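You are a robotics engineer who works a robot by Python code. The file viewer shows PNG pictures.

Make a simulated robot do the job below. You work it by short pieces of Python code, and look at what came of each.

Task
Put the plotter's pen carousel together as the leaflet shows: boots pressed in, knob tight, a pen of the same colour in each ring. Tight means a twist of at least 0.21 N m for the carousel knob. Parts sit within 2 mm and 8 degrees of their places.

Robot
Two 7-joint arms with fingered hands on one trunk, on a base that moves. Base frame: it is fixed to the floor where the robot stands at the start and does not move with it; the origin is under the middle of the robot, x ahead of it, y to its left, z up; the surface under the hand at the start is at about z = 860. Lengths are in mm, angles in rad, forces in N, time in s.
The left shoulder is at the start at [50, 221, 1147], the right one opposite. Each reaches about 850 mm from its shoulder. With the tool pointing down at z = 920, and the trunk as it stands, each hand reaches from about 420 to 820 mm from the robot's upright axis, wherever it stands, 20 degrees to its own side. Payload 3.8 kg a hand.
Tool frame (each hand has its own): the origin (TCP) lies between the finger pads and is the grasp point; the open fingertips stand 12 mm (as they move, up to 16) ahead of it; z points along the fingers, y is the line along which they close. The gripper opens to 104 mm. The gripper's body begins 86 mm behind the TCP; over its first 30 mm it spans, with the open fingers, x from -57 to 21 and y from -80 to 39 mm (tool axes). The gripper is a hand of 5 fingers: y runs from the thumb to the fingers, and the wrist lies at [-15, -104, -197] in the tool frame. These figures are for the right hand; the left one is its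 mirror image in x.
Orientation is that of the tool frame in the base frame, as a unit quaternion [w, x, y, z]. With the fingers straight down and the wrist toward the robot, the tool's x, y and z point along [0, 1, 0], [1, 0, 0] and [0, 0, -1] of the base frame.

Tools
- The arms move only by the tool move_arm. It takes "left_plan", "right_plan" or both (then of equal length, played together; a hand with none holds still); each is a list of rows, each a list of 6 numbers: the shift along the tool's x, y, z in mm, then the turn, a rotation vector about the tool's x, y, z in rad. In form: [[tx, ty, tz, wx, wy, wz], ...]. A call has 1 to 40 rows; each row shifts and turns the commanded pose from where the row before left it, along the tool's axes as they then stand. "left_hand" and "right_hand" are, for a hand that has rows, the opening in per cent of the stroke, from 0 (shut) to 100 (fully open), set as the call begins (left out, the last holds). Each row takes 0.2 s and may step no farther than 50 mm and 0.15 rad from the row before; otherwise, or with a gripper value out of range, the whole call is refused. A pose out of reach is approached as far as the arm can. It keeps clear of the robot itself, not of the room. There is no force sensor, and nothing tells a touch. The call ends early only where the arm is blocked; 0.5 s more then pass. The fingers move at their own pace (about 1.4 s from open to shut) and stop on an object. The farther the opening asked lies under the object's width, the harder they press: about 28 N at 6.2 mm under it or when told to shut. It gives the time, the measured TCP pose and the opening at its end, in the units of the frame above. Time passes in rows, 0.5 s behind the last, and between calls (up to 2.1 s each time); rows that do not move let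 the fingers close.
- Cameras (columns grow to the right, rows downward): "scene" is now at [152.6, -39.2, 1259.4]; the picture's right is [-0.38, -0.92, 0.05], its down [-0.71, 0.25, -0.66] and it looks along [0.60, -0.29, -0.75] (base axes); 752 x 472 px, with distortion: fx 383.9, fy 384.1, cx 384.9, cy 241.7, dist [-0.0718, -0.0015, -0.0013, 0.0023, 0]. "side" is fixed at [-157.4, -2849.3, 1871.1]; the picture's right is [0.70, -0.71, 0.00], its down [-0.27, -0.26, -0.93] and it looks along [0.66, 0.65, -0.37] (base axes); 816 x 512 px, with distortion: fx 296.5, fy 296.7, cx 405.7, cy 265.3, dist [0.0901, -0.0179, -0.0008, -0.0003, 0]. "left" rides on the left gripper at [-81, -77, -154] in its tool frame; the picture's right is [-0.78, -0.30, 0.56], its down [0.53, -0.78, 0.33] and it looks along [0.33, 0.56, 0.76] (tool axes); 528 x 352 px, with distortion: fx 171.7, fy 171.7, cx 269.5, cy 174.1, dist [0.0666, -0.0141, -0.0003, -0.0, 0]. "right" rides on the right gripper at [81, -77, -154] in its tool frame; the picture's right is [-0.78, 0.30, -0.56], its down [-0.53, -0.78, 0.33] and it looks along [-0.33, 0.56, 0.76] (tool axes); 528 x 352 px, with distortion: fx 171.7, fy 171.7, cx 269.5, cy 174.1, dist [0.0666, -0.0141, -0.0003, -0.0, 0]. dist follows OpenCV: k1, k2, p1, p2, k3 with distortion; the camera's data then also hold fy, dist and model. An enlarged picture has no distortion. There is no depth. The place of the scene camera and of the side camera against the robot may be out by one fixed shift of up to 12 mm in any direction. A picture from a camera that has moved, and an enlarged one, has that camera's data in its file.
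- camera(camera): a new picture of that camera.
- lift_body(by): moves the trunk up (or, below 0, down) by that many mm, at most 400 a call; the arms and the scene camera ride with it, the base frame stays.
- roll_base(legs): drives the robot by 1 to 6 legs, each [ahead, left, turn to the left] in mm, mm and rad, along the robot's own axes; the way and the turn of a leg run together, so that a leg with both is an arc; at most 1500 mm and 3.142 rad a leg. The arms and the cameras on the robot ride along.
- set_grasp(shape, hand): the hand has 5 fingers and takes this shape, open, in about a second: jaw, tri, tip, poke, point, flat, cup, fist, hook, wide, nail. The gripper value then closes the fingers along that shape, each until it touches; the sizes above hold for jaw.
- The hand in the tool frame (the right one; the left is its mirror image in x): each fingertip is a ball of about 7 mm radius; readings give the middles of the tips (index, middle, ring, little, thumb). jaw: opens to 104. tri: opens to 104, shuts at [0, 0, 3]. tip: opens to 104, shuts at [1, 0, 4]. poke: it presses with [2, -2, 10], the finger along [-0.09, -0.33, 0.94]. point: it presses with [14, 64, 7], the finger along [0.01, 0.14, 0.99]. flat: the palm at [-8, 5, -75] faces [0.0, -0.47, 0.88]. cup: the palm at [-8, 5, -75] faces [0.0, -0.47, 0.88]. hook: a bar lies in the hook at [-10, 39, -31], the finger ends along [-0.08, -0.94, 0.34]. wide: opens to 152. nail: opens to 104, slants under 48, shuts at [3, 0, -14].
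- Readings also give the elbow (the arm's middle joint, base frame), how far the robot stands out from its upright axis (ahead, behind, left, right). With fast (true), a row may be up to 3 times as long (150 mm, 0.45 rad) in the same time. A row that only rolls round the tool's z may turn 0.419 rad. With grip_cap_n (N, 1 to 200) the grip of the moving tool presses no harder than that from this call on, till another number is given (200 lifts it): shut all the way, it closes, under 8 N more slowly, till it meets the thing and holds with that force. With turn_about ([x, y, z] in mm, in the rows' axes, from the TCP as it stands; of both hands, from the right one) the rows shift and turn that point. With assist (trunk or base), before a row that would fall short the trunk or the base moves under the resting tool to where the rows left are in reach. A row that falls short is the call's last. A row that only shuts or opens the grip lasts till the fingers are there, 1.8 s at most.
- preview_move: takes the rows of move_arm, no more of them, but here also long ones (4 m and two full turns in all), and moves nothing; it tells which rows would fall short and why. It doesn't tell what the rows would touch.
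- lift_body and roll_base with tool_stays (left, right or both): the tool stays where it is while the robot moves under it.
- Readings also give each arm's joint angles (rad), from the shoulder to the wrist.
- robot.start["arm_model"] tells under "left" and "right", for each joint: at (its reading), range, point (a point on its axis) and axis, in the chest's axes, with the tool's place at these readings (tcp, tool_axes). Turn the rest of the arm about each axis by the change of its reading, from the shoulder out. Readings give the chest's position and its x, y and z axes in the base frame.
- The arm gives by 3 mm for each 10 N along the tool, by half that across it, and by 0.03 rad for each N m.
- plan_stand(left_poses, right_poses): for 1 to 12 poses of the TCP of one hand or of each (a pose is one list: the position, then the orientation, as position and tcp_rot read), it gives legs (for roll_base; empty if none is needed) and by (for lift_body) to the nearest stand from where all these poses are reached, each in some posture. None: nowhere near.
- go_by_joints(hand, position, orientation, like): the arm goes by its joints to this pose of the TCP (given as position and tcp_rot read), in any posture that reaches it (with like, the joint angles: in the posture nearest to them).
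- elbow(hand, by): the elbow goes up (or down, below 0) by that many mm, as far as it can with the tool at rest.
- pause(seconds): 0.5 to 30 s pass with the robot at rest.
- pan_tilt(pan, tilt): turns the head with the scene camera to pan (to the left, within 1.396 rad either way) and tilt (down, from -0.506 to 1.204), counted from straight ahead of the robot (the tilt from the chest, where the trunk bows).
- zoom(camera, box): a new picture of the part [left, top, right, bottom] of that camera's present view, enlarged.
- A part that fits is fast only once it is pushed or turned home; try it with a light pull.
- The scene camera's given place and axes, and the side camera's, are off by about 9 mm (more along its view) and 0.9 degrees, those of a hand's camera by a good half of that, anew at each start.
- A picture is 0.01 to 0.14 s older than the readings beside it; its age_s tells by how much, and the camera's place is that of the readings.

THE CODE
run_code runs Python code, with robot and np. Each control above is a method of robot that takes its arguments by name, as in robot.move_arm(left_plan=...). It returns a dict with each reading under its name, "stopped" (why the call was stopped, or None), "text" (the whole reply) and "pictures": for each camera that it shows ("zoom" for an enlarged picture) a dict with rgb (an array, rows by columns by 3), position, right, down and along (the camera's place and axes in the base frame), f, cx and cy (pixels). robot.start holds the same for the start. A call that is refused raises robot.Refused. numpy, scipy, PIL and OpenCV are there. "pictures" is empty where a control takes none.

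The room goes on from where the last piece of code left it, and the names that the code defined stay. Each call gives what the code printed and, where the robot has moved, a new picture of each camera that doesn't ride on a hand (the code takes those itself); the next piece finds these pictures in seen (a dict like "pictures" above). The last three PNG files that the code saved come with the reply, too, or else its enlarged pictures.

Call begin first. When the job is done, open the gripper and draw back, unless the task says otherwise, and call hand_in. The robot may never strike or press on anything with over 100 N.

Request:
begin()

```text
The code runs in /workdir/runs/start0.
time_s: 0.0
left_position: [455.1, -78.1, 1174.0]
left_tcp_rot: [-0.001, 0.707, 0.707, 0.0]
left_opening: 103.6
left_shape: jaw
left_fingertips: [[-5.9, 57.9, 3.6], [11.4, 59.2, 4.1], [27.8, 59.5, -0.1], [43.5, 57.3, -19.3], [-0.2, -58.9, 1.5]]
left_joint angles: [1.862, 0.084, -1.052, 1.621, 1.047, -2.011, 1.285]
left_elbow: [339.8, 223.1, 1205.2]
right_position: [309.9, -440.8, 1105.4]
right_tcp_rot: [0.0, 0.707, 0.707, 0.001]
right_opening: 103.5
right_shape: jaw
right_fingertips: [[6.2, 57.9, 3.6], [-10.7, 59.3, 4.0], [-28.1, 59.2, 0.0], [-43.2, 57.3, -19.1], [-0.1, -58.9, 2.2]]
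right_joint angles: [1.206, 2.429, -0.794, 2.255, 2.133, -0.993, -0.005]
right_elbow: [-122.4, -428.5, 1267.3]
trunk travel left (down, up): [-225.0, 231.0]
robot x, y, heading: [2.1, 0.2, -0.001]
stands out: [531.0, 316.0, 290.0, 502.0]
chest position: [11.1, -0.0, 1151.7]
chest axes: [[0.99, 0.0, -0.141], [0.0, 1.0, 0.0001], [0.141, -0.0001, 0.99]]
head pan, tilt: [-0.391, 0.721]
at 0 s; pictures: scene, side
```

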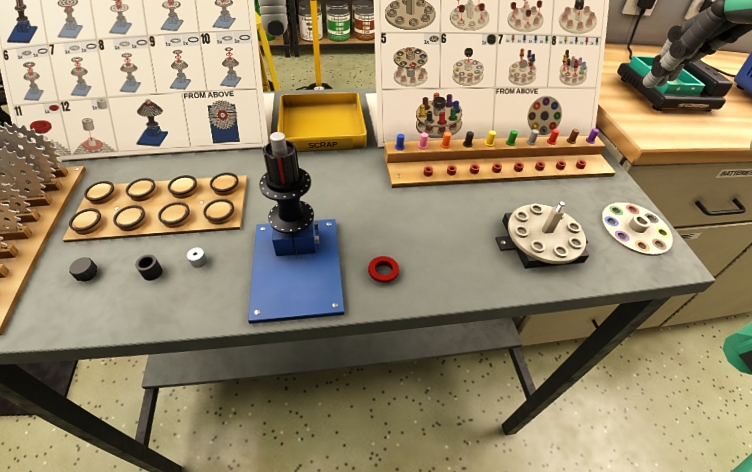

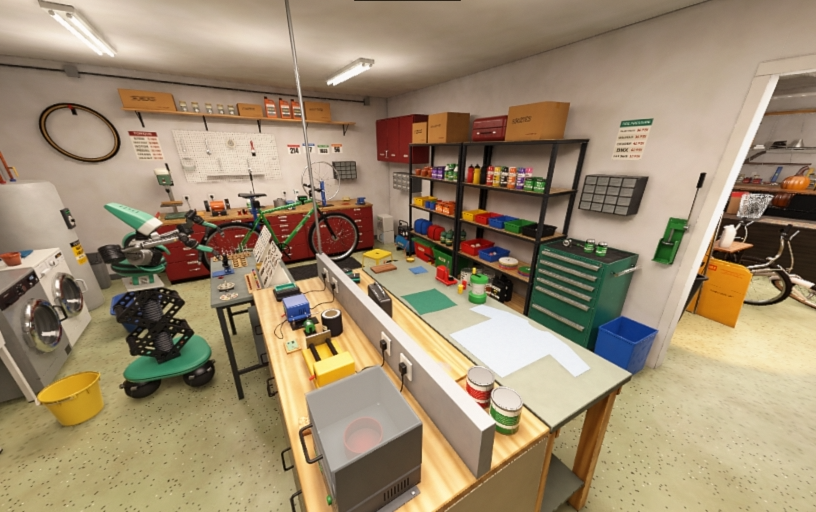

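```python
import time
print(robot.start.keys())
print(robot.start['arm_model'])
from PIL import Image
def sv(p,name):
    Image.fromarray(np.asarray(p['rgb']).astype(np.uint8)).save(name)
r=robot.zoom(camera='scene',box=[375,0,615,150]); sv(r['pictures']['zoom'],'a.png')
print({k:v for k,v in r['pictures']['zoom'].items() if k!='rgb'}, r['pictures']['zoom']['rgb'].shape)
r=robot.zoom(camera='scene',box=[485,170,685,295]); sv(r['pictures']['zoom'],'b.png')
r=robot.zoom(camera='scene',box=[380,90,620,210]); sv(r['pictures']['zoom'],'c.png')
print({k:v for k,v in robot.start['pictures']['scene'].items() if k!='rgb'})
```

```text
dict_keys(['stopped', 'text', 'time_s', 'left_position', 'left_tcp_rot', 'left_opening', 'left_shape', 'left_fingertips', 'left_joint angles', 'left_elbow', 'right_position', 'right_tcp_rot', 'right_opening', 'right_shape', 'right_fingertips', 'right_joint angles', 'right_elbow', 'trunk travel left (down, up)', 'robot x, y, heading', 'stands out', 'chest position', 'chest axes', 'head pan, tilt', 'pictures', 'arm_model'])
{'left': {'at': [1.86157, 0.08447, -1.05156, 1.62106, 1.0472, -2.0101, 1.28456], 'range': [[-1.15192, 2.96706], [-0.40143, 2.56563], [-2.56563, 2.56563], [0.03491, 2.51327], [-2.86234, 2.86234], [-2.00713, 2.00713], [-3.00197, 3.00197]], 'point': [[39.8, 152.2, 0.2], [39.8, 221.2, 0.2], [123.4, 228.6, 25.3], [316.4, 220.3, 98.4], [331.9, 130.4, 158.1], [305.1, -63.2, 265.5], [344.0, -63.2, 226.6]], 'axis': [[0.0, -1.0, 0.0001], [-0.2869, 0.0001, 0.958], [-0.9545, -0.0844, -0.2859], [0.2892, -0.4945, -0.8196], [0.12, 0.8682, -0.4815], [-0.6778, -0.2827, -0.6787], [-0.7076, -0.0001, 0.7067]], 'slides': [False, False, False, False, False, False, False], 'tcp': [436.1, -78.2, 84.8], 'tool_axes': [[-0.0003, 1.0, -0.0001], [0.9902, 0.0003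, 0.1398], [0.1398, -0.0001, -0.9902]]}, 'right': {'at': [1.20585, 2.42863, -0.79447, 2.25514, 2.13262, -0.99257, -0.00576], 'range': [[-1.15192, 2.96706], [-0.40143, 2.56563], [-2.56563, 2.56563], [0.03491, 2.51327], [-2.86234, 2.86234], [-2.00713, 2.00713], [-3.00197, 3.00197]], 'point': [[39.8, -151.9, 0.3], [39.8, -221.0, 0.3], [-22.1, -278.3, 23.9], [-146.3, -427.9, 93.5], [-47.0, -453.5, 130.6], [171.2, -454.5, 176.9], [210.1, -454.5, 138.1]], 'axis': [[0.0, -1.0, 0.0001], [-0.3568, -0.0001, -0.9342], [-0.7067, -0.654, 0.27], [-0.1735, 0.5301, 0.83], [0.9782, -0.0047, 0.2075], [-0.0039, -1.0, -0.0039], [0.7085, 0.0, -0.7057]], 'slides': [False, False, False, False, False, False, False], 'tcp': [302.4, -439.5, -3.6], 'tool_axes': [[-0.0001, 1.0, -0.0001], [0.99, 0.0001, 0.1411], [0.1411, -0.0001, -0.99]]}}
{'position': array([ 152.6,  -39.2, 1259.4]), 'right': array([-0.3765, -0.9249,  0.0535]), 'down': array([-0.7099,  0.2509, -0.6581]), 'along': array([ 0.5952, -0.2857, -0.751 ]), 'f': 1105.5, 'cx': 41.0, 'cy': 736.4, 'age_s': 0.039} (472, 752, 3)
{'position': array([ 152.6,  -39.2, 1259.4]), 'right': array([-0.3765, -0.9249,  0.0535]), 'down': array([-0.7099,  0.2509, -0.6581]), 'along': array([ 0.5952, -0.2857, -0.751 ]), 'f': 383.9, 'cx': 384.9, 'cy': 241.7, 'fy': 384.1, 'dist': array([-0.0718, -0.0015, -0.0013,  0.0023,  0.    ]), 'model': 'radial', 'age_s': 0.039}
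at 0 s; pictures: a.png, b.png, c.png
```

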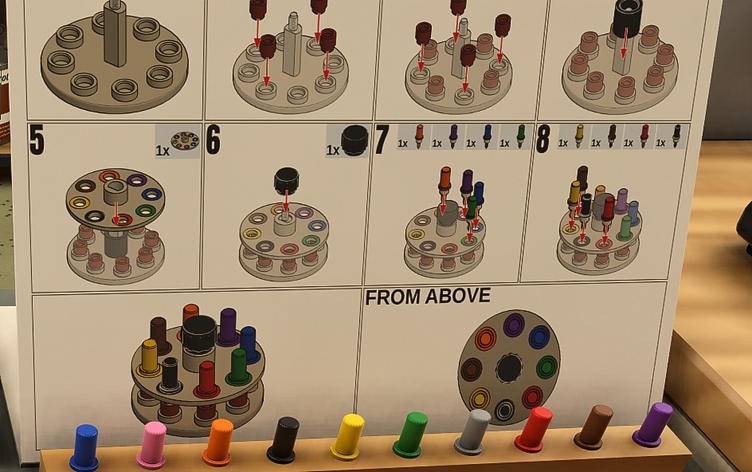

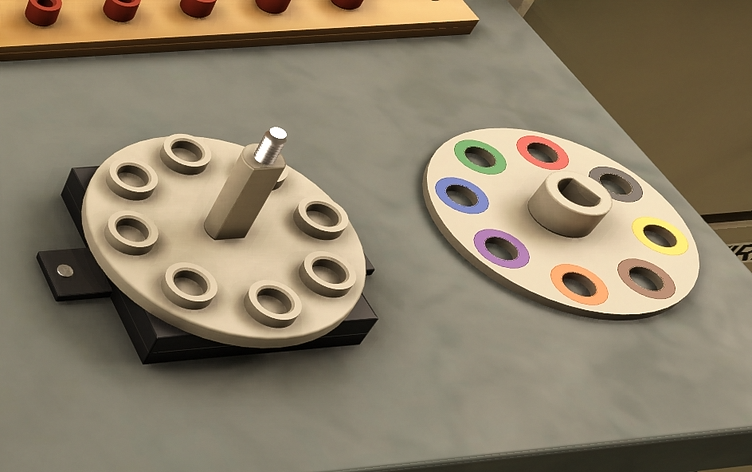

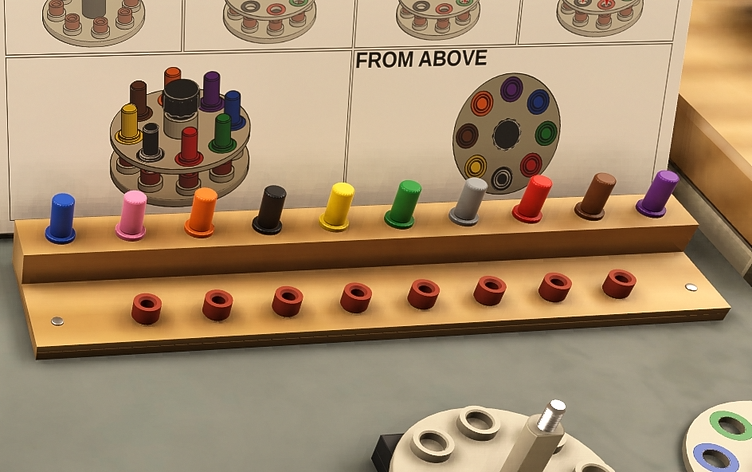

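```python
r=robot.pan_tilt(pan=-0.6,tilt=0.35)
print(r['text'])
print(r['pictures'].keys())
```

```text
time_s: 1.2
left_position: [455.1, -78.2, 1174.0]
left_tcp_rot: [-0.001, 0.707, 0.707, 0.0]
left_opening: 103.6
left_shape: jaw
left_fingertips: [[-5.9, 57.9, 3.6], [11.4, 59.2, 4.1], [27.8, 59.5, -0.1], [43.5, 57.3, -19.3], [-0.2, -58.9, 1.5]]
left_joint angles: [1.862, 0.084, -1.052, 1.621, 1.047, -2.011, 1.285]
left_elbow: [339.8, 223.1, 1205.2]
right_position: [309.9, -440.8, 1105.4]
right_tcp_rot: [0.0, 0.707, 0.707, 0.001]
right_opening: 103.5
right_shape: jaw
right_fingertips: [[6.2, 57.9, 3.6], [-10.7, 59.3, 4.0], [-28.1, 59.2, 0.0], [-43.2, 57.3, -19.1], [-0.1, -58.9, 2.2]]
right_joint angles: [1.206, 2.429, -0.794, 2.255, 2.133, -0.993, -0.005]
right_elbow: [-122.4, -428.5, 1267.3]
trunk travel left (down, up): [-225.0, 231.0]
robot x, y, heading: [2.1, 0.2, -0.001]
stands out: [531.0, 316.0, 290.0, 502.0]
chest position: [11.1, -0.1, 1151.7]
chest axes: [[0.99, 0.0, -0.141], [0.0, 1.0, 0.0002], [0.141, -0.0001, 0.99]]
head pan, tilt: [-0.6, 0.351]
dict_keys([])
at 1 s; pictures: scene, side
```

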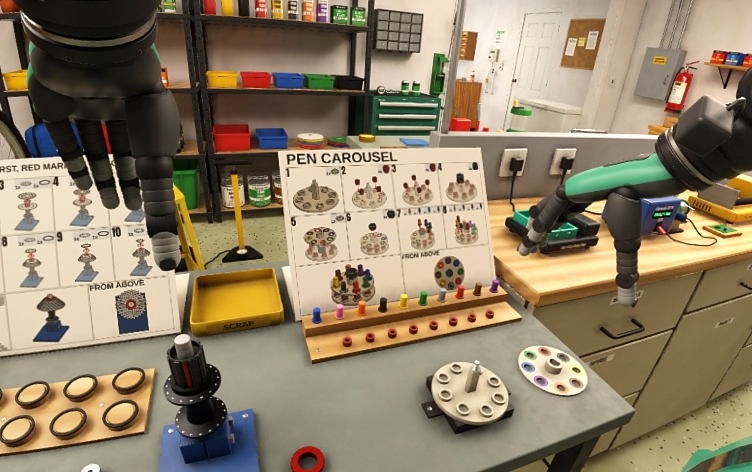

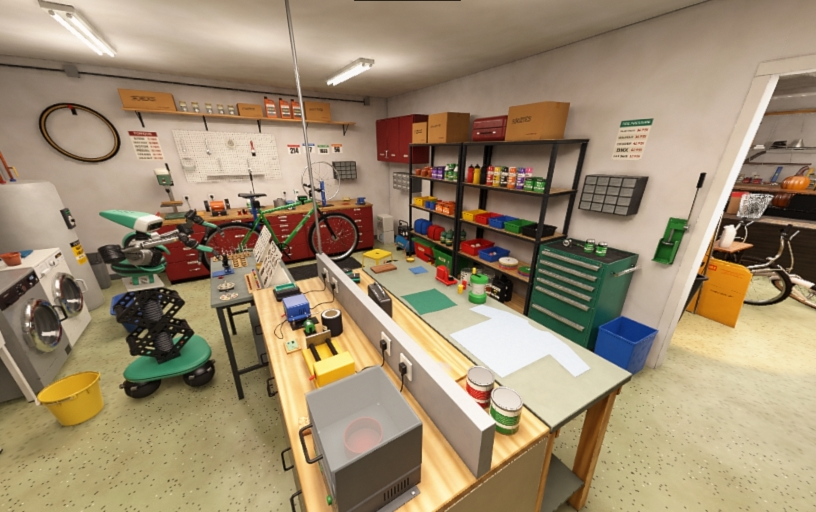

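```python
r=robot.zoom(camera='scene',box=[280,145,400,220]); sv(r['pictures']['zoom'],'a.png')
r=robot.zoom(camera='scene',box=[375,145,495,220]); sv(r['pictures']['zoom'],'b.png')
r=robot.zoom(camera='scene',box=[285,200,405,275]); sv(r['pictures']['zoom'],'c.png')
print({k:v for k,v in seen['scene'].items() if k!='rgb'})
```

```text
{'position': array([ 159.4,  -65.9, 1299.9]), 'right': array([-0.5588, -0.8255,  0.0795]), 'down': array([-0.4128,  0.1938, -0.89  ]), 'along': array([ 0.7193, -0.5301, -0.449 ]), 'f': 383.9, 'cx': 384.9, 'cy': 241.7, 'fy': 384.1, 'dist': array([-0.0718, -0.0015, -0.0013,  0.0023,  0.    ]), 'model': 'radial', 'age_s': 0.019}
at 1 s; pictures: a.png, b.png, c.png
```

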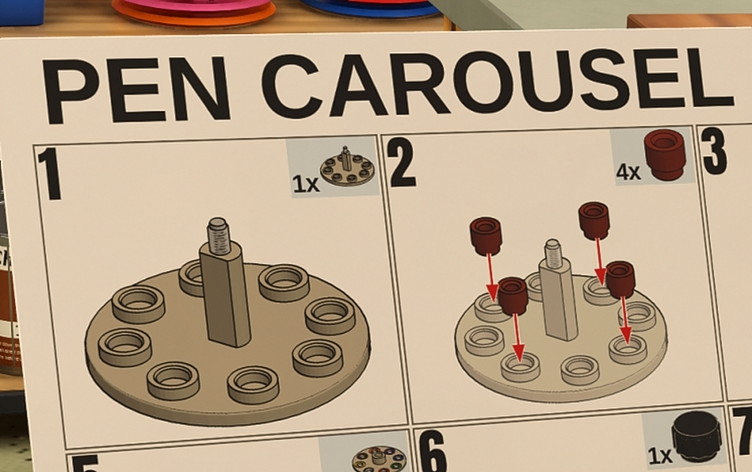

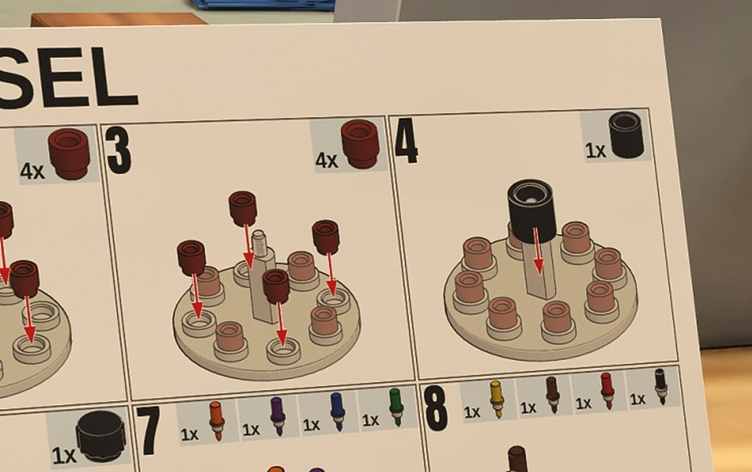

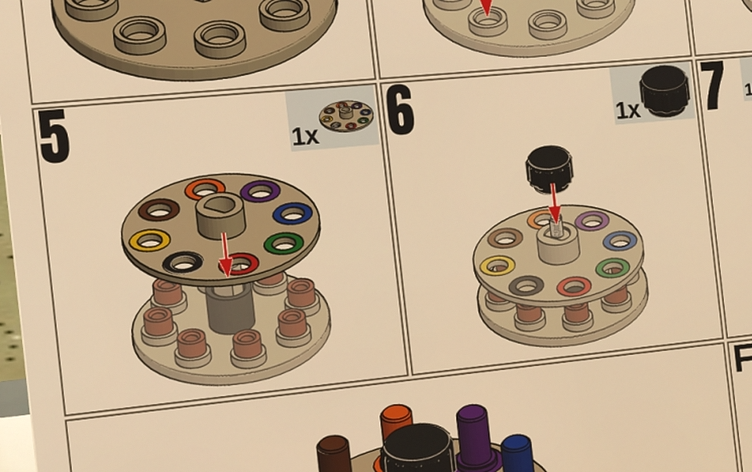

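```python
r=robot.zoom(camera='scene',box=[385,195,495,260]); sv(r['pictures']['zoom'],'a.png')
r=robot.zoom(camera='scene',box=[310,250,410,315]); sv(r['pictures']['zoom'],'b.png')
r=robot.zoom(camera='scene',box=[400,240,500,305]); sv(r['pictures']['zoom'],'c.png')
```

```text
at 1 s; pictures: a.png, b.png, c.png
```

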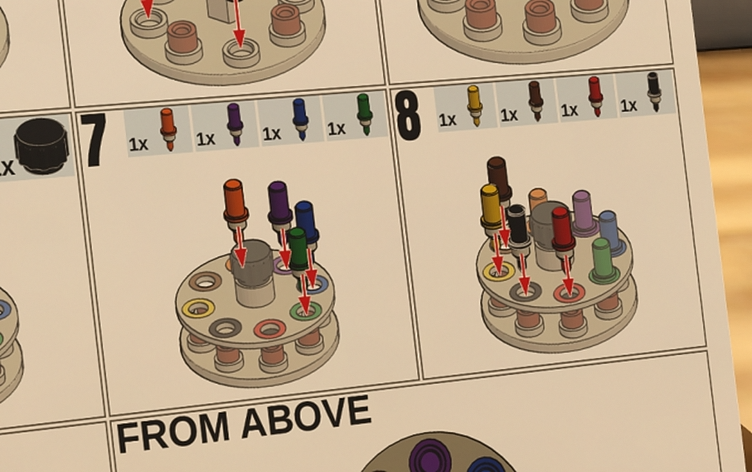

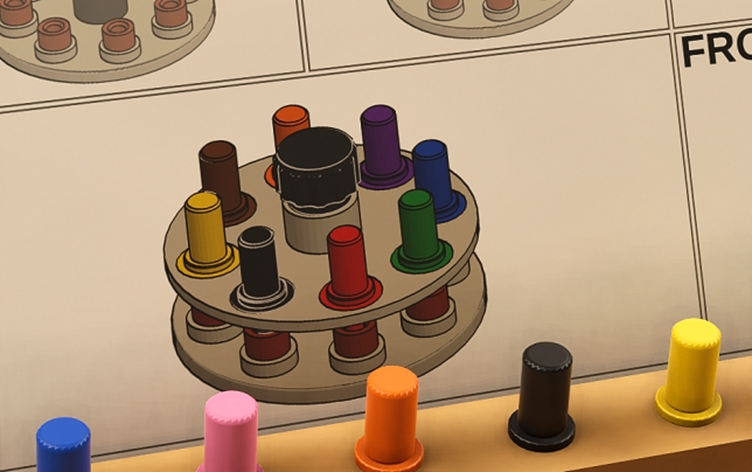

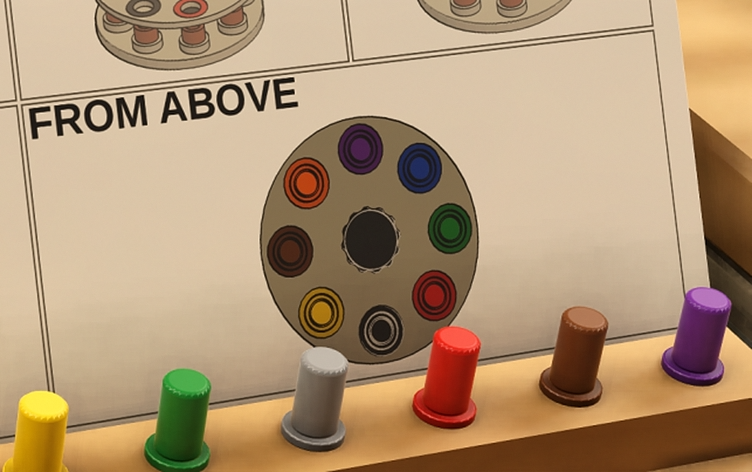

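```python
r=robot.pan_tilt(pan=0.1,tilt=0.72)
r=robot.camera(camera='scene'); sv(r['pictures']['scene'],'a.png')
P_left=r['pictures']['scene']
print({k:v for k,v in P_left.items() if k!='rgb'})
r=robot.camera(camera='left'); sv(r['pictures']['left'],'b.png')
r=robot.camera(camera='right'); sv(r['pictures']['right'],'c.png')
```

```text
{'position': array([ 159.7,    9.9, 1258.4]), 'right': array([ 0.0972, -0.9952, -0.014 ]), 'down': array([-0.7557, -0.0647, -0.6517]), 'along': array([ 0.6476,  0.0739, -0.7584]), 'f': 383.9, 'cx': 384.9, 'cy': 241.7, 'fy': 384.1, 'dist': array([-0.0718, -0.0015, -0.0013,  0.0023,  0.    ]), 'model': 'radial', 'age_s': 0.052}
at 3 s; pictures: scene, side, a.png, b.png, c.png
```

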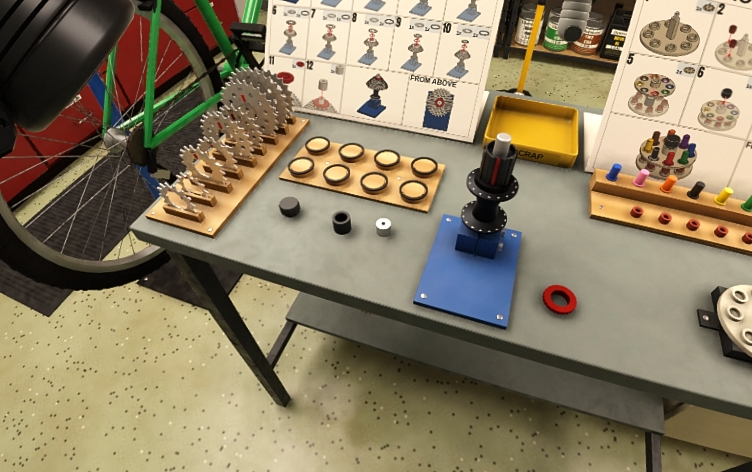

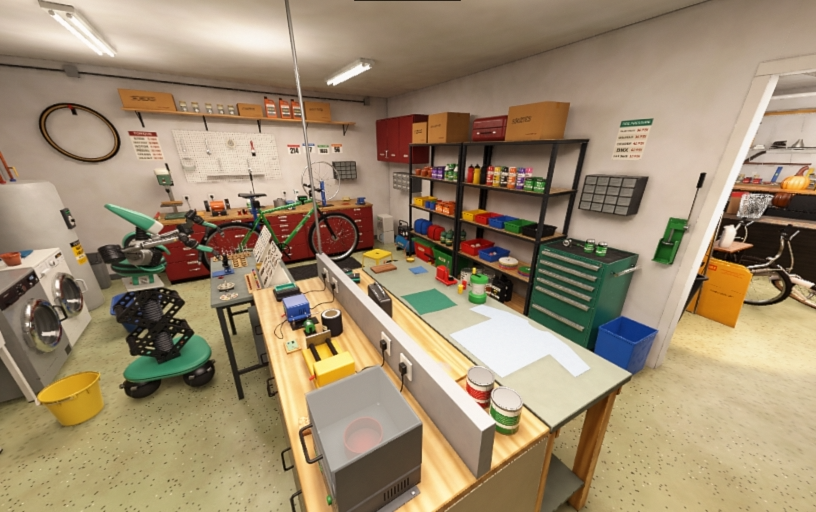

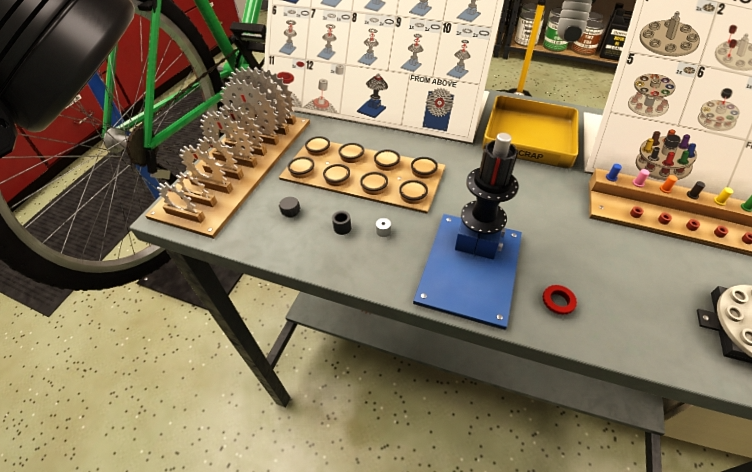

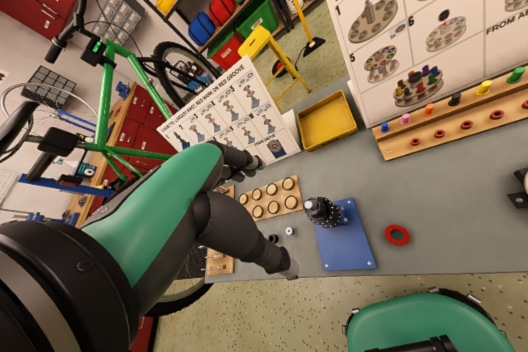

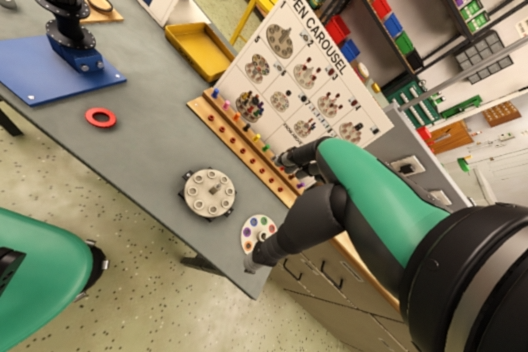

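```python
r=robot.zoom(camera='scene',box=[270,170,410,258]); sv(r['pictures']['zoom'],'a.png')
r=robot.zoom(camera='scene',box=[255,0,495,150]); sv(r['pictures']['zoom'],'b.png')
import cv2
def ray(p,u,v):
    if 'dist' in p and p.get('dist') is not None:
        K=np.array([[p['f'],0,p['cx']],[0,p.get('fy',p['f']),p['cy']],[0,0,1]],float)
        x,y=cv2.undistortPoints(np.array([[[u,v]]],float),K,np.array(p['dist'],float))[0,0]
    else:
        x=(u-p['cx'])/p['f']; y=(v-p['cy'])/p['f']
    d=np.array(p['along'])+x*np.array(p['right'])+y*np.array(p['down'])
    return np.array(p['position'],float), d/np.linalg.norm(d)
def onz(p,u,v,z):
    o,d=ray(p,u,v); return o+d*(z-o[2])/d[2]
def proj(p,X):
    X=np.atleast_2d(X)-np.array(p['position'])
    x=X@np.array(p['right']);y=X@np.array(p['down']);z=X@np.array(p['along'])
    x=x/z;y=y/z
    if 'dist' in p and p.get('dist') is not None:
        k1,k2,p1,p2,k3=p['dist']; r2=x*x+y*y; k=1+k1*r2+k2*r2**2+k3*r2**3
        x,y=x*k+2*p1*x*y+p2*(r2+2*x*x), y*k+p1*(r2+2*y*y)+2*p2*x*y
    return np.c_[p['f']*x+p['cx'],p.get('fy',p['f'])*y+p['cy']]
P0=robot.start['pictures']['scene']
for n,(u,v,z) in dict(knob=(83,266,875),sp=(148,262,885),base=(547,232,880),disc=(638,228,865),b1=(429,170,880),b8=(581,163,880),p1=(400,141,900),p10=(593,134,900),corner=(713,283,860),edge=(0,355,860)).items():
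    print(n,onz(P0,u,v,z).round(0))
print(onz(P_left,289,204,875),onz(P_left,341,217,885))
```

```text
knob [546. 191. 875.]
sp [516. 106. 885.]
base [ 394. -405.  880.]
disc [ 361. -566.  865.]
b1 [ 570. -307.  880.]
b8 [ 507. -570.  880.]
p1 [ 632. -281.  900.]
p10 [ 551. -627.  900.]
corner [ 241. -600.  860.]
edge [456. 287. 860.]
[547.05981749 193.44187535 875.        ] [517.57823584 110.24065122 885.        ]
at 3 s; pictures: a.png, b.png
```

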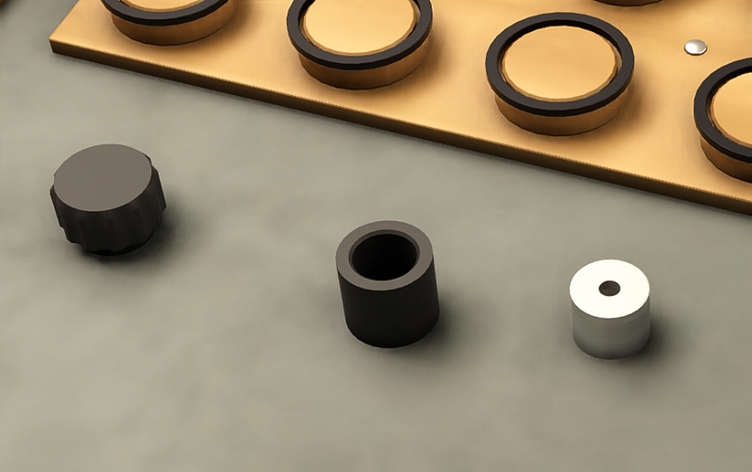

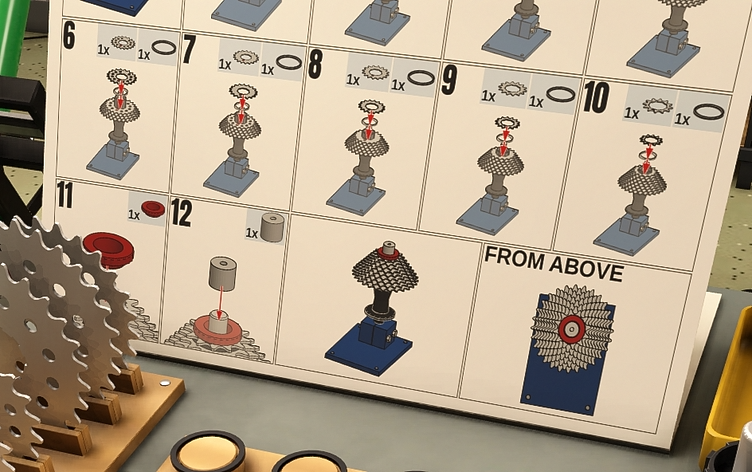

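```python
import pickle, os
from scipy.spatial.transform import Rotation as Rot
np.set_printoptions(suppress=True,precision=2,linewidth=160)
S={}
def upd(r):
    for k,v in r.items():
        if k not in('pictures','text'): S[k]=v
    return r
def q2R(q): return Rot.from_quat([q[1],q[2],q[3],q[0]]).as_matrix()
def R2q(R):
    x,y,z,w=Rot.from_matrix(R).as_quat(); return [float(w),float(x),float(y),float(z)]
def pose(h): return np.array(S[h+'_position'],float), q2R(S[h+'_tcp_rot'])
r=upd(robot.roll_base(legs=[[0,0,-0.238],[0,-120,0]]))
print(r['text'])
r=upd(robot.pan_tilt(pan=-0.35,tilt=0.72))
print(r['left_tcp_rot'], r['left_position'])
```

```text
time_s: 5.4
left_position: [394.4, -300.6, 1175.0]
left_tcp_rot: [-0.001, 0.786, 0.619, 0.0]
left_opening: 103.6
left_shape: jaw
left_fingertips: [[-5.9, 57.9, 3.6], [11.4, 59.2, 4.1], [27.8, 59.5, -0.1], [43.5, 57.3, -19.3], [-0.2, -58.9, 1.5]]
left_joint angles: [1.861, 0.086, -1.051, 1.621, 1.047, -2.011, 1.285]
left_elbow: [350.7, 18.4, 1204.5]
right_position: [171.0, -619.5, 1104.8]
right_tcp_rot: [0.0, 0.785, 0.619, 0.001]
right_opening: 103.8
right_shape: jaw
right_fingertips: [[6.2, 57.9, 3.6], [-10.7, 59.3, 4.0], [-28.1, 59.2, 0.0], [-43.2, 57.3, -19.1], [-0.1, -58.9, 2.2]]
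right_joint angles: [1.206, 2.428, -0.794, 2.255, 2.133, -0.993, -0.005]
right_elbow: [-243.7, -505.0, 1264.8]
trunk travel left (down, up): [-225.0, 231.0]
robot x, y, heading: [-28.5, -118.2, -0.235]
stands out: [531.0, 342.0, 334.0, 504.0]
chest position: [-17.2, -120.7, 1152.9]
chest axes: [[0.9625, -0.2317, -0.141], [0.2342, 0.9722, 0.0013], [0.1368, -0.0342, 0.99]]
head pan, tilt: [0.098, 0.721]
[0.0, 0.786, 0.619, -0.001] [396.6, -300.1, 1174.3]
at 7 s; pictures: scene, side
```

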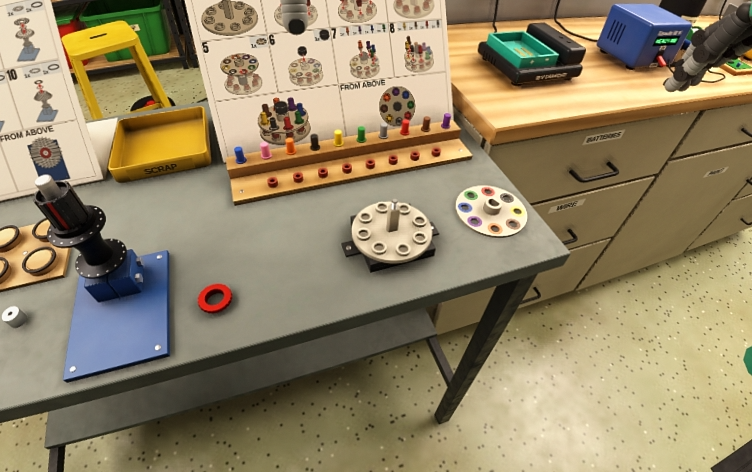

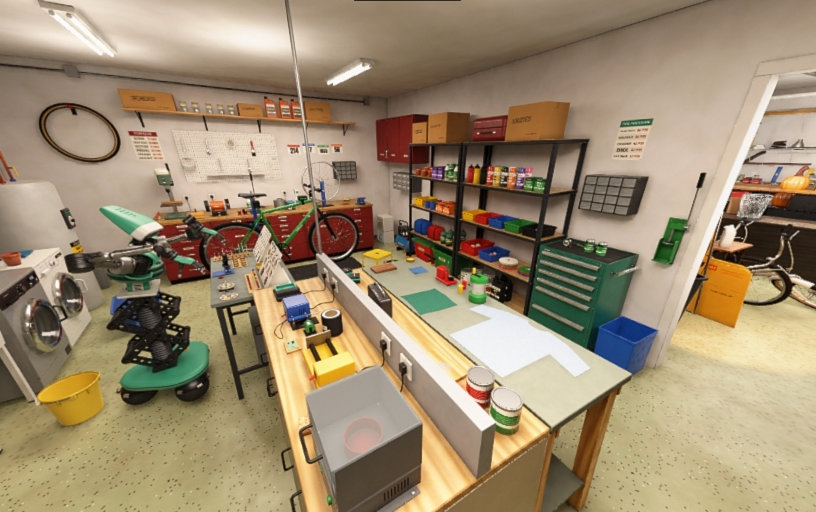

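```python
H0=-0.235
nV=np.array([np.cos(H0),np.sin(H0),0]); lV=np.array([-np.sin(H0),np.cos(H0),0])
def B(n,l,z): return n*nV+l*lV+np.array([0,0,z])
def toB(p): p=np.asarray(p); return np.stack([p@nV,p@lV,p[...,2]],-1)
def Rd(yaw):  # yaw relative to the bench normal
    a=yaw+H0; c,s=np.cos(a),np.sin(a)
    return np.array([[-s,c,0],[c,s,0],[0,0,-1.]])
def rows_between(p0,R0,p1,R1,step=40,astep=0.12,nmin=1):
    rv=Rot.from_matrix(R0.T@R1).as_rotvec()
    n=int(max(nmin,np.ceil(np.linalg.norm(p1-p0)/step),np.ceil(np.linalg.norm(rv)/astep)))
    rows=[];R=R0.copy();dR=Rot.from_rotvec(rv/n).as_matrix()
    for i in range(n):
        rows.append([float(x) for x in np.r_[R.T@((p1-p0)/n),rv/n]]); R=R@dR
    return rows
def plan(h,wps,step=40,astep=0.12):
    p,R=pose(h); rows=[]
    for w in wps:
        p1=np.array(w[0],float); R1=R if len(w)<2 or w[1] is None else w[1]
        rows+=rows_between(p,R,p1,R1,w[2] if len(w)>2 else step,astep); p,R=p1,R1
    return rows
def mv(h,rows,hand=None,**kw):
    r=None
    for i in range(0,len(rows),40):
        a={h+'_plan':rows[i:i+40]}
        if hand is not None: a[h+'_hand']=hand
        r=upd(robot.move_arm(**a,**kw))
        if r['stopped']:
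            print('STOPPED',r['stopped']); break
    return r
def go(h,p,R=None,step=40,hand=None,astep=0.12,**kw):
    return mv(h,plan(h,[(p,R)],step,astep),hand,**kw)
def st(h):
    p,R=pose(h)
    print(h,'t',S['time_s'],'B',toB(p).round(1),'yaw %.3f'%(np.arctan2(R[1,1],R[0,1])-H0),'z',(R[:,2]).round(3),'open',S[h+'_opening'],'J',np.array(S[h+'_joint angles']),'elb',toB(np.array(S[h+'_elbow'])).round(0))
def prev(h,wps):
    rows=plan(h,wps,4000,3)
    r=robot.preview_move(**{h+'_plan':rows}); print(r['text']); return r
st('left');st('right')
prev('left',[(B(450,150,1170),Rd(0))])
for yaw in (0,0.8,1.5):
    prev('right',[(B(400,-400,1080),Rd(yaw)),(B(478,-300,1000),Rd(yaw)),(B(478,-300,900),Rd(yaw)),(B(626,-160,900),Rd(yaw)),(B(680,-480,900),Rd(yaw))])
```

```text
left t 6.7 B [ 455.6 -199.5 1174.3] yaw -0.002 z [-0. -0. -1.] open 103.6 J [ 1.86  0.09 -1.05  1.62  1.05 -2.01  1.28] elb [ 337.  100. 1204.]
right t 6.7 B [ 309.5 -560.5 1105.9] yaw -0.000 z [ 0.  0. -1.] open 103.8 J [ 1.21  2.43 -0.79  2.25  2.13 -0.99 -0.01] elb [-119. -548. 1265.]
every row is in reach
left fingertips at the last pose, as now bent (base frame): [[526.0, 22.0, 1168.0], [531.0, 38.0, 1167.0], [536.0, 55.0, 1171.0], [537.0, 70.0, 1190.0], [414.0, 55.0, 1169.0]]
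every row is in reach
right fingertips at the last pose, as now bent (base frame): [[607.0, -633.0, 897.0], [604.0, -650.0, 896.0], [600.0, -667.0, 900.0], [594.0, -681.0, 919.0], [492.0, -612.0, 898.0]]
every row is in reach
right fingertips at the last pose, as now bent (base frame): [[595.0, -590.0, 897.0], [605.0, -603.0, 896.0], [614.0, -618.0, 900.0], [620.0, -632.0, 919.0], [499.0, -657.0, 898.0]]
right hand would fall short: row 5 (row 5: the arm is stretched; short by 145.0 mm and 0.0 rad; no clear posture reaches the last pose from here; it does with the base 100.0 mm ahead and 0.0 to the left and the trunk moved by -150.0; with assist the robot looks for a place from which the rows are in reach)
right fingertips at the last pose, as now bent (base frame): [[561.0, -569.0, 897.0], [577.0, -573.0, 896.0], [593.0, -578.0, 900.0], [607.0, -584.0, 919.0], [531.0, -682.0, 898.0]]
at 7 s; pictures: scene, side
```

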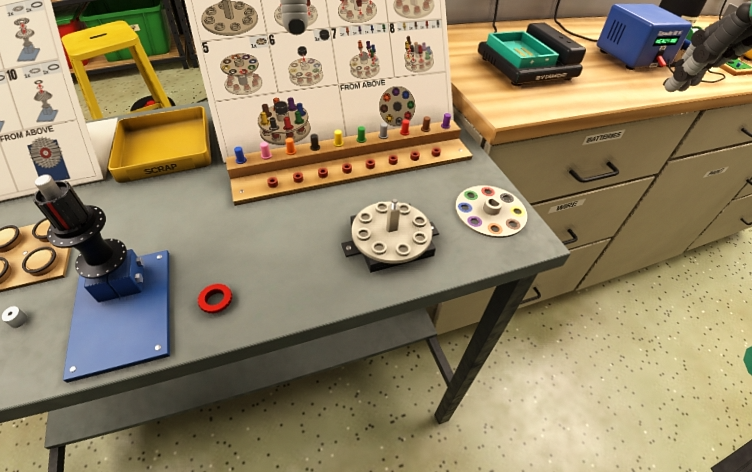

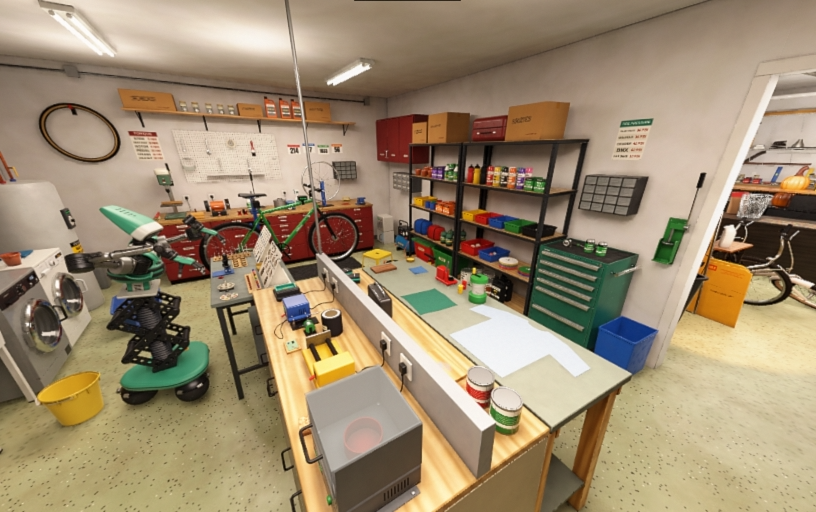

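```python
go('left',B(450,150,1170),Rd(0)); st('left')
go('right',B(440,-400,1080),Rd(0.7)); st('right')
r=upd(robot.set_grasp(shape='tip',hand='right')); print(S['right_fingertips'],S['right_opening'])
go('right',B(470,-300,1030),Rd(0.7),hand=20); mv('right',[[0]*6]*3); st('right'); print(S['right_fingertips'])
r=robot.camera(camera='right'); sv(r['pictures']['right'],'a.png')
print({k:v for k,v in r['pictures']['right'].items() if k!='rgb'})
```

```text
left t 9.1 B [ 447.6  150.7 1173.2] yaw -0.003 z [-0. -0. -1.] open 103.6 J [ 1.98  1.26 -1.14  2.05  1.5  -1.68  0.76] elb [ 158.  367. 1189.]
right t 11.0 B [ 440.1 -399.8 1082. ] yaw 0.700 z [ 0.   -0.01 -1.  ] open 103.8 J [ 0.93  1.33 -0.3   2.06  1.69 -1.45 -0.05] elb [ 127. -622. 1114.]
[[-0.4, 58.2, 1.9], [-8.3, -4.3, -43.6], [-25.1, -7.3, -51.4], [-36.4, -9.1, -56.8], [-0.1, -58.9, 2.2]] 97.6
right t 14.1 B [ 471.3 -299.5 1029.8] yaw 0.699 z [-0.    0.01 -1.  ] open 21.4 J [ 1.04  1.01 -0.55  2.1   1.36 -1.46  0.16] elb [ 198. -580. 1064.]
[[-0.1, 16.0, 3.8], [-8.5, -4.1, -46.3], [-24.5, -6.7, -55.3], [-37.0, -7.6, -61.8], [0.3, -18.0, 3.9]]
{'position': array([ 282.7, -363.8, 1186. ]), 'right': array([ 0.61, -0.57,  0.55]), 'down': array([-0.46, -0.82, -0.34]), 'along': array([ 0.65, -0.05, -0.76]), 'f': 171.7, 'cx': 269.5, 'cy': 174.1, 'fy': 171.7, 'dist': array([ 0.07, -0.01, -0.  , -0.  ,  0.  ]), 'model': 'radial', 'age_s': 0.048}
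at 14 s; pictures: scene, side, a.png
```

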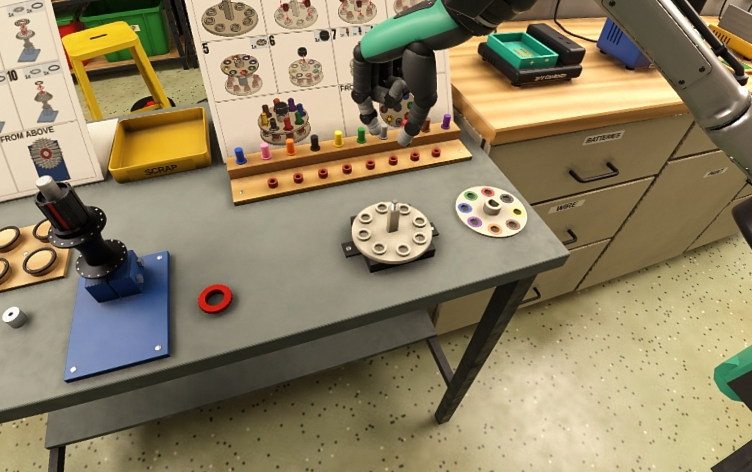

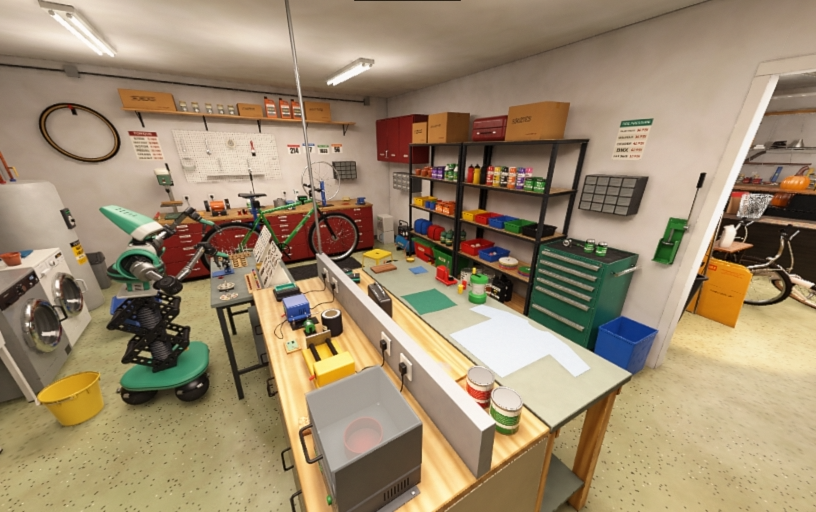

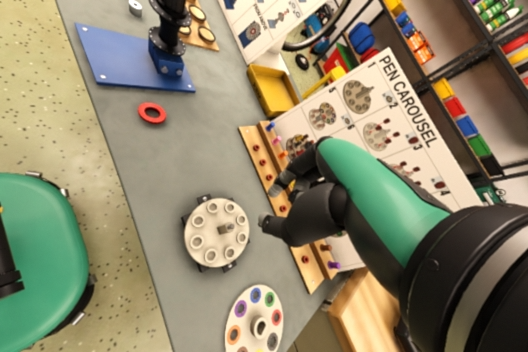

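```python
for i in range(4):
    r=upd(robot.pause(seconds=0.5)); print('pause',S['right_position'],S['right_tcp_rot'],S['left_position'],S['robot x, y, heading'],S['chest position'])
for i in range(8):
    mv('right',[[0,0,(-1)**i*-5,0,0,0]]); print('mv',S['right_position'],S['right_tcp_rot'],S['left_position'],S['robot x, y, heading'],S['chest position'],S['right_joint angles'])
for i in range(3):
    r=robot.camera(camera='right'); p=r['pictures']['right']; print(p['position'],repr(p['along'].tolist()))
r=robot.zoom(camera='scene',box=[330,60,470,148]); sv(r['pictures']['zoom'],'a.png')
r=robot.zoom(camera='right',box=[170,150,350,270]); sv(r['pictures']['zoom'],'b.png')
print(r.keys(), r['pictures']['zoom']['rgb'].shape)
```

```text
pause [388.6, -401.1, 1029.8] [-0.002, 0.526, 0.851, 0.002] [470.5, 44.3, 1171.3] [-28.4, -117.8, -0.235] [-17.9, -119.5, 1153.0]
pause [388.6, -401.1, 1029.8] [-0.002, 0.526, 0.851, 0.002] [470.5, 44.3, 1171.3] [-28.4, -117.8, -0.235] [-17.9, -119.5, 1153.0]
pause [388.6, -401.0, 1029.8] [-0.002, 0.526, 0.851, 0.002] [470.4, 44.3, 1171.3] [-28.4, -117.8, -0.235] [-17.9, -119.5, 1153.0]
pause [388.6, -401.0, 1029.8] [-0.002, 0.526, 0.851, 0.002] [470.4, 44.3, 1171.3] [-28.4, -117.8, -0.235] [-17.9, -119.5, 1153.0]
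mv [387.3, -402.2, 1034.2] [-0.002, 0.526, 0.851, 0.002] [470.5, 44.3, 1171.3] [-28.4, -117.8, -0.235] [-17.9, -119.5, 1153.1] [1.058, 1.002, -0.548, 2.096, 1.368, -1.478, 0.166]
mv [388.1, -400.7, 1030.5] [-0.002, 0.526, 0.851, 0.003] [470.4, 44.2, 1171.4] [-28.4, -117.8, -0.235] [-18.0, -119.6, 1153.1] [1.044, 1.011, -0.548, 2.1, 1.365, -1.464, 0.162]
mv [387.2, -401.3, 1036.5] [-0.002, 0.526, 0.851, 0.002] [470.5, 44.3, 1171.3] [-28.4, -117.8, -0.235] [-17.9, -119.5, 1153.1] [1.059, 1.002, -0.546, 2.093, 1.37, -1.48, 0.164]
mv [387.8, -400.5, 1030.4] [-0.002, 0.526, 0.851, 0.003] [470.4, 44.3, 1171.3] [-28.4, -117.8, -0.235] [-18.0, -119.6, 1153.0] [1.044, 1.009, -0.548, 2.101, 1.363, -1.464, 0.164]
mv [387.8, -401.1, 1035.0] [-0.002, 0.526, 0.851, 0.002] [470.5, 44.3, 1171.3] [-28.4, -117.8, -0.235] [-17.9, -119.5, 1153.1] [1.056, 1.004, -0.546, 2.096, 1.368, -1.478, 0.166]
mv [386.8, -399.8, 1031.3] [-0.002, 0.526, 0.851, 0.003] [470.4, 44.3, 1171.3] [-28.4, -117.8, -0.235] [-18.0, -119.5, 1153.0] [1.044, 1.009, -0.546, 2.103, 1.363, -1.468, 0.168]
mv [386.3, -400.0, 1035.4] [-0.002, 0.526, 0.851, 0.002] [470.4, 44.3, 1171.3] [-28.4, -117.8, -0.235] [-17.9, -119.5, 1153.0] [1.058, 1.002, -0.546, 2.098, 1.37, -1.48, 0.168]
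mv [385.5, -401.1, 1031.3] [-0.002, 0.526, 0.851, 0.003] [470.5, 44.2, 1171.3] [-28.4, -117.8, -0.235] [-17.9, -119.6, 1153.0] [1.042, 1.011, -0.545, 2.101, 1.365, -1.466, 0.164]
[ 281.3 -363.3 1186.5] [0.6472, -0.0464, -0.7609]
[ 281.3 -363.3 1186.5] [0.6472, -0.0464, -0.7609]
[ 281.3 -363.3 1186.5] [0.6472, -0.0464, -0.7609]
dict_keys(['stopped', 'text', '2.99 times; it has an f, cx and cy of its own', 'pictures']) (354, 528, 3)
at 21 s; pictures: scene, side, a.png, b.png
```

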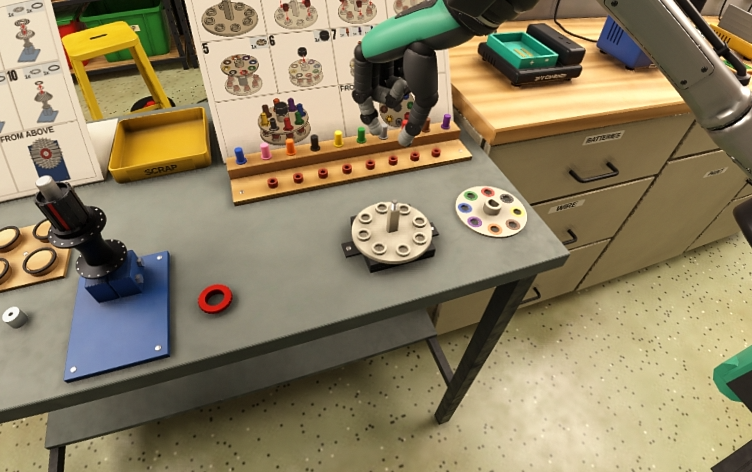

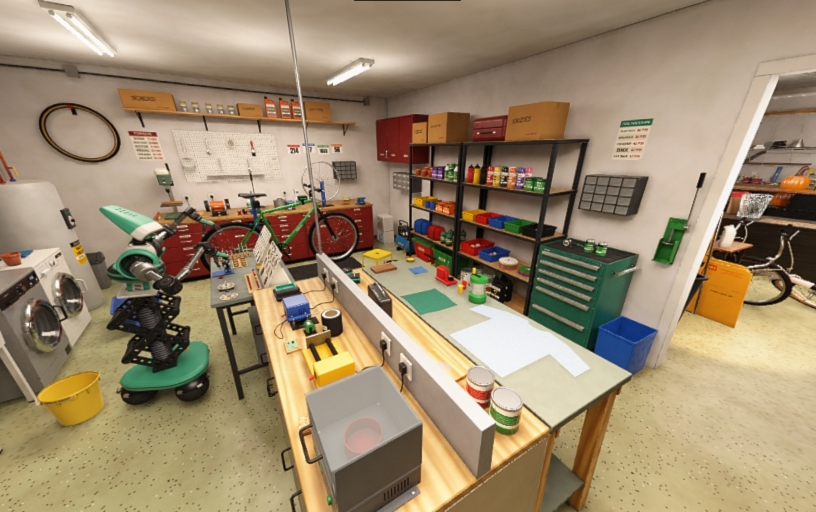

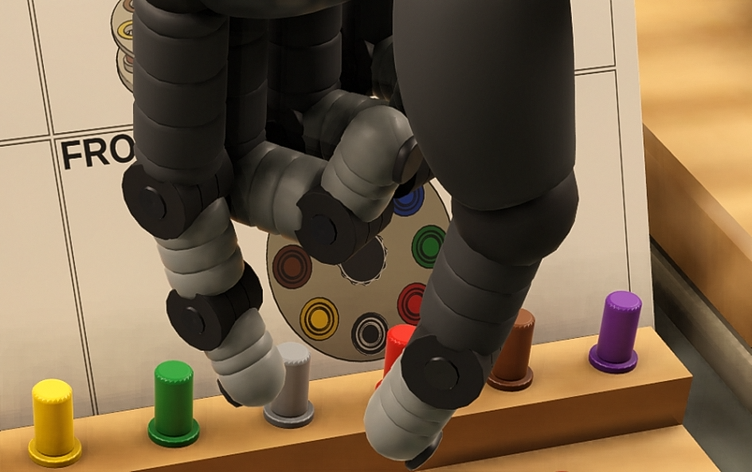

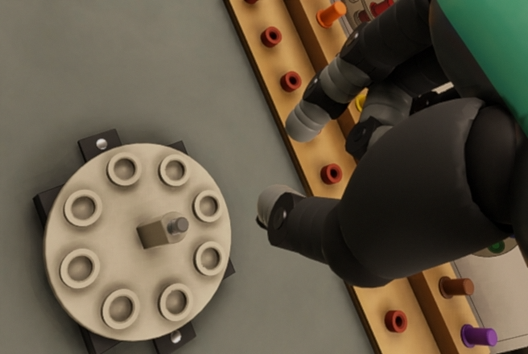

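```python
def gray(p): return cv2.cvtColor(np.asarray(p['rgb']).astype(np.uint8),cv2.COLOR_RGB2GRAY).astype(np.float32)
def Z(cam,box): return robot.zoom(camera=cam,box=[float(b) for b in box])['pictures']['zoom']
def track(g0,g1,roi):
    x0,y0,x1,y1=roi
    res=cv2.matchTemplate(g1,g0[y0:y1,x0:x1],cv2.TM_CCOEFF_NORMED)
    _,m,_,(i,j)=cv2.minMaxLoc(res)
    f=lambda a,b,c:0.5*(a-c)/(a-2*b+c)
    return np.array([i+f(*res[j,i-1:i+2])-x0,j+f(*res[j-1:j+2,i])-y0])
box=[330,60,470,148]
a0=Z('scene',box); h0=Z('right',[180,185,268,273]); p0=pose('right')[0]
print(a0['f'],h0['f'],h0['rgb'].shape)
for i in range(10):
    mv('right',[[0,0,-5,0,0,0]]); mv('right',[[0,0,5,0,0,0]])
    a=Z('scene',box); h=Z('right',[180,185,268,273])
    d=pose('right')[0]-p0
    hh=h0['rgb'].shape[0]
    print('read',d, 'read in scene axes',np.array([d@a['right'],d@a['down']]),'seen mm',track(gray(a0),gray(a),(410,330,490,400))*330/a0['f'],'bg',track(gray(a0),gray(a),(20,370,100,460)),'| hand read',-np.array([d@h['right'],d@h['down']]),'seen',track(gray(h0),gray(h),(100,100,hh-100,hh-100))*310/h0['f'])
```

```text
1992.9 705.2 (354, 528, 3)
read [ 1.  -0.1  0.1] read in scene axes [-0.46 -0.75] seen mm [-0.14  0.03] bg [0.02 0.03] | hand read [-0.72  0.41] seen [0.58 0.25]
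read [ 0.9 -0.5 -0.6] read in scene axes [-0.11 -0.38] seen mm [ 0.4  -0.13] bg [ 0.   -0.01] | hand read [-0.5 -0.2] seen [-0.21 -0.54]
read [2.5 0.4 1.4] read in scene axes [-1.64 -2.38] seen mm [-0.51 -0.32] bg [0.09 0.02] | hand read [-2.08  1.94] seen [0.34 0.84]
read [0.2 0.  0.5] read in scene axes [-0.09 -0.46] seen mm [ 0.   -0.35] bg [ 0.05 -0.03] | hand read [-0.4   0.26] seen [0.61 0.15]
read [ 1.4 -0.3 -1.5] read in scene axes [-0.59 -0.03] seen mm [-0.51 -0.17] bg [ 0.06 -0.04] | hand read [-0.19 -0.12] seen [-0.56  0.64]
read [ 1.9  0.  -0.1] read in scene axes [-1.05 -1.16] seen mm [-0.63  0.02] bg [ 0.02 -0.01] | hand read [-1.11  0.83] seen [0.2  0.82]
read [ 1.7 -0.1 -0.9] read in scene axes [-0.9  -0.54] seen mm [-0.61  0.05] bg [ 0. -0.] | hand read [-0.6   0.39] seen [-0.18  0.74]
read [ 1.9  0.8 -0.7] read in scene axes [-1.75 -0.46] seen mm [-0.68  0.4 ] bg [-0.02  0.04] | hand read [-0.33  1.29] seen [0.45 0.79]
read [ 2.8  1.9 -0.1] read in scene axes [-3.13 -1.  ] seen mm [-0.87 -0.01] bg [ 0.03 -0.02] | hand read [-0.59  2.81] seen [-0.1   1.11]
read [ 1.1  1.9 -0.7] read in scene axes [-2.22  0.49] seen mm [-0.13  0.46] bg [0. 0.] | hand read [0.79 1.83] seen [ 0.49 -0.02]
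at 32 s; pictures: scene, side, 090_zoom.png, 093_zoom.png, 094_zoom.png
```

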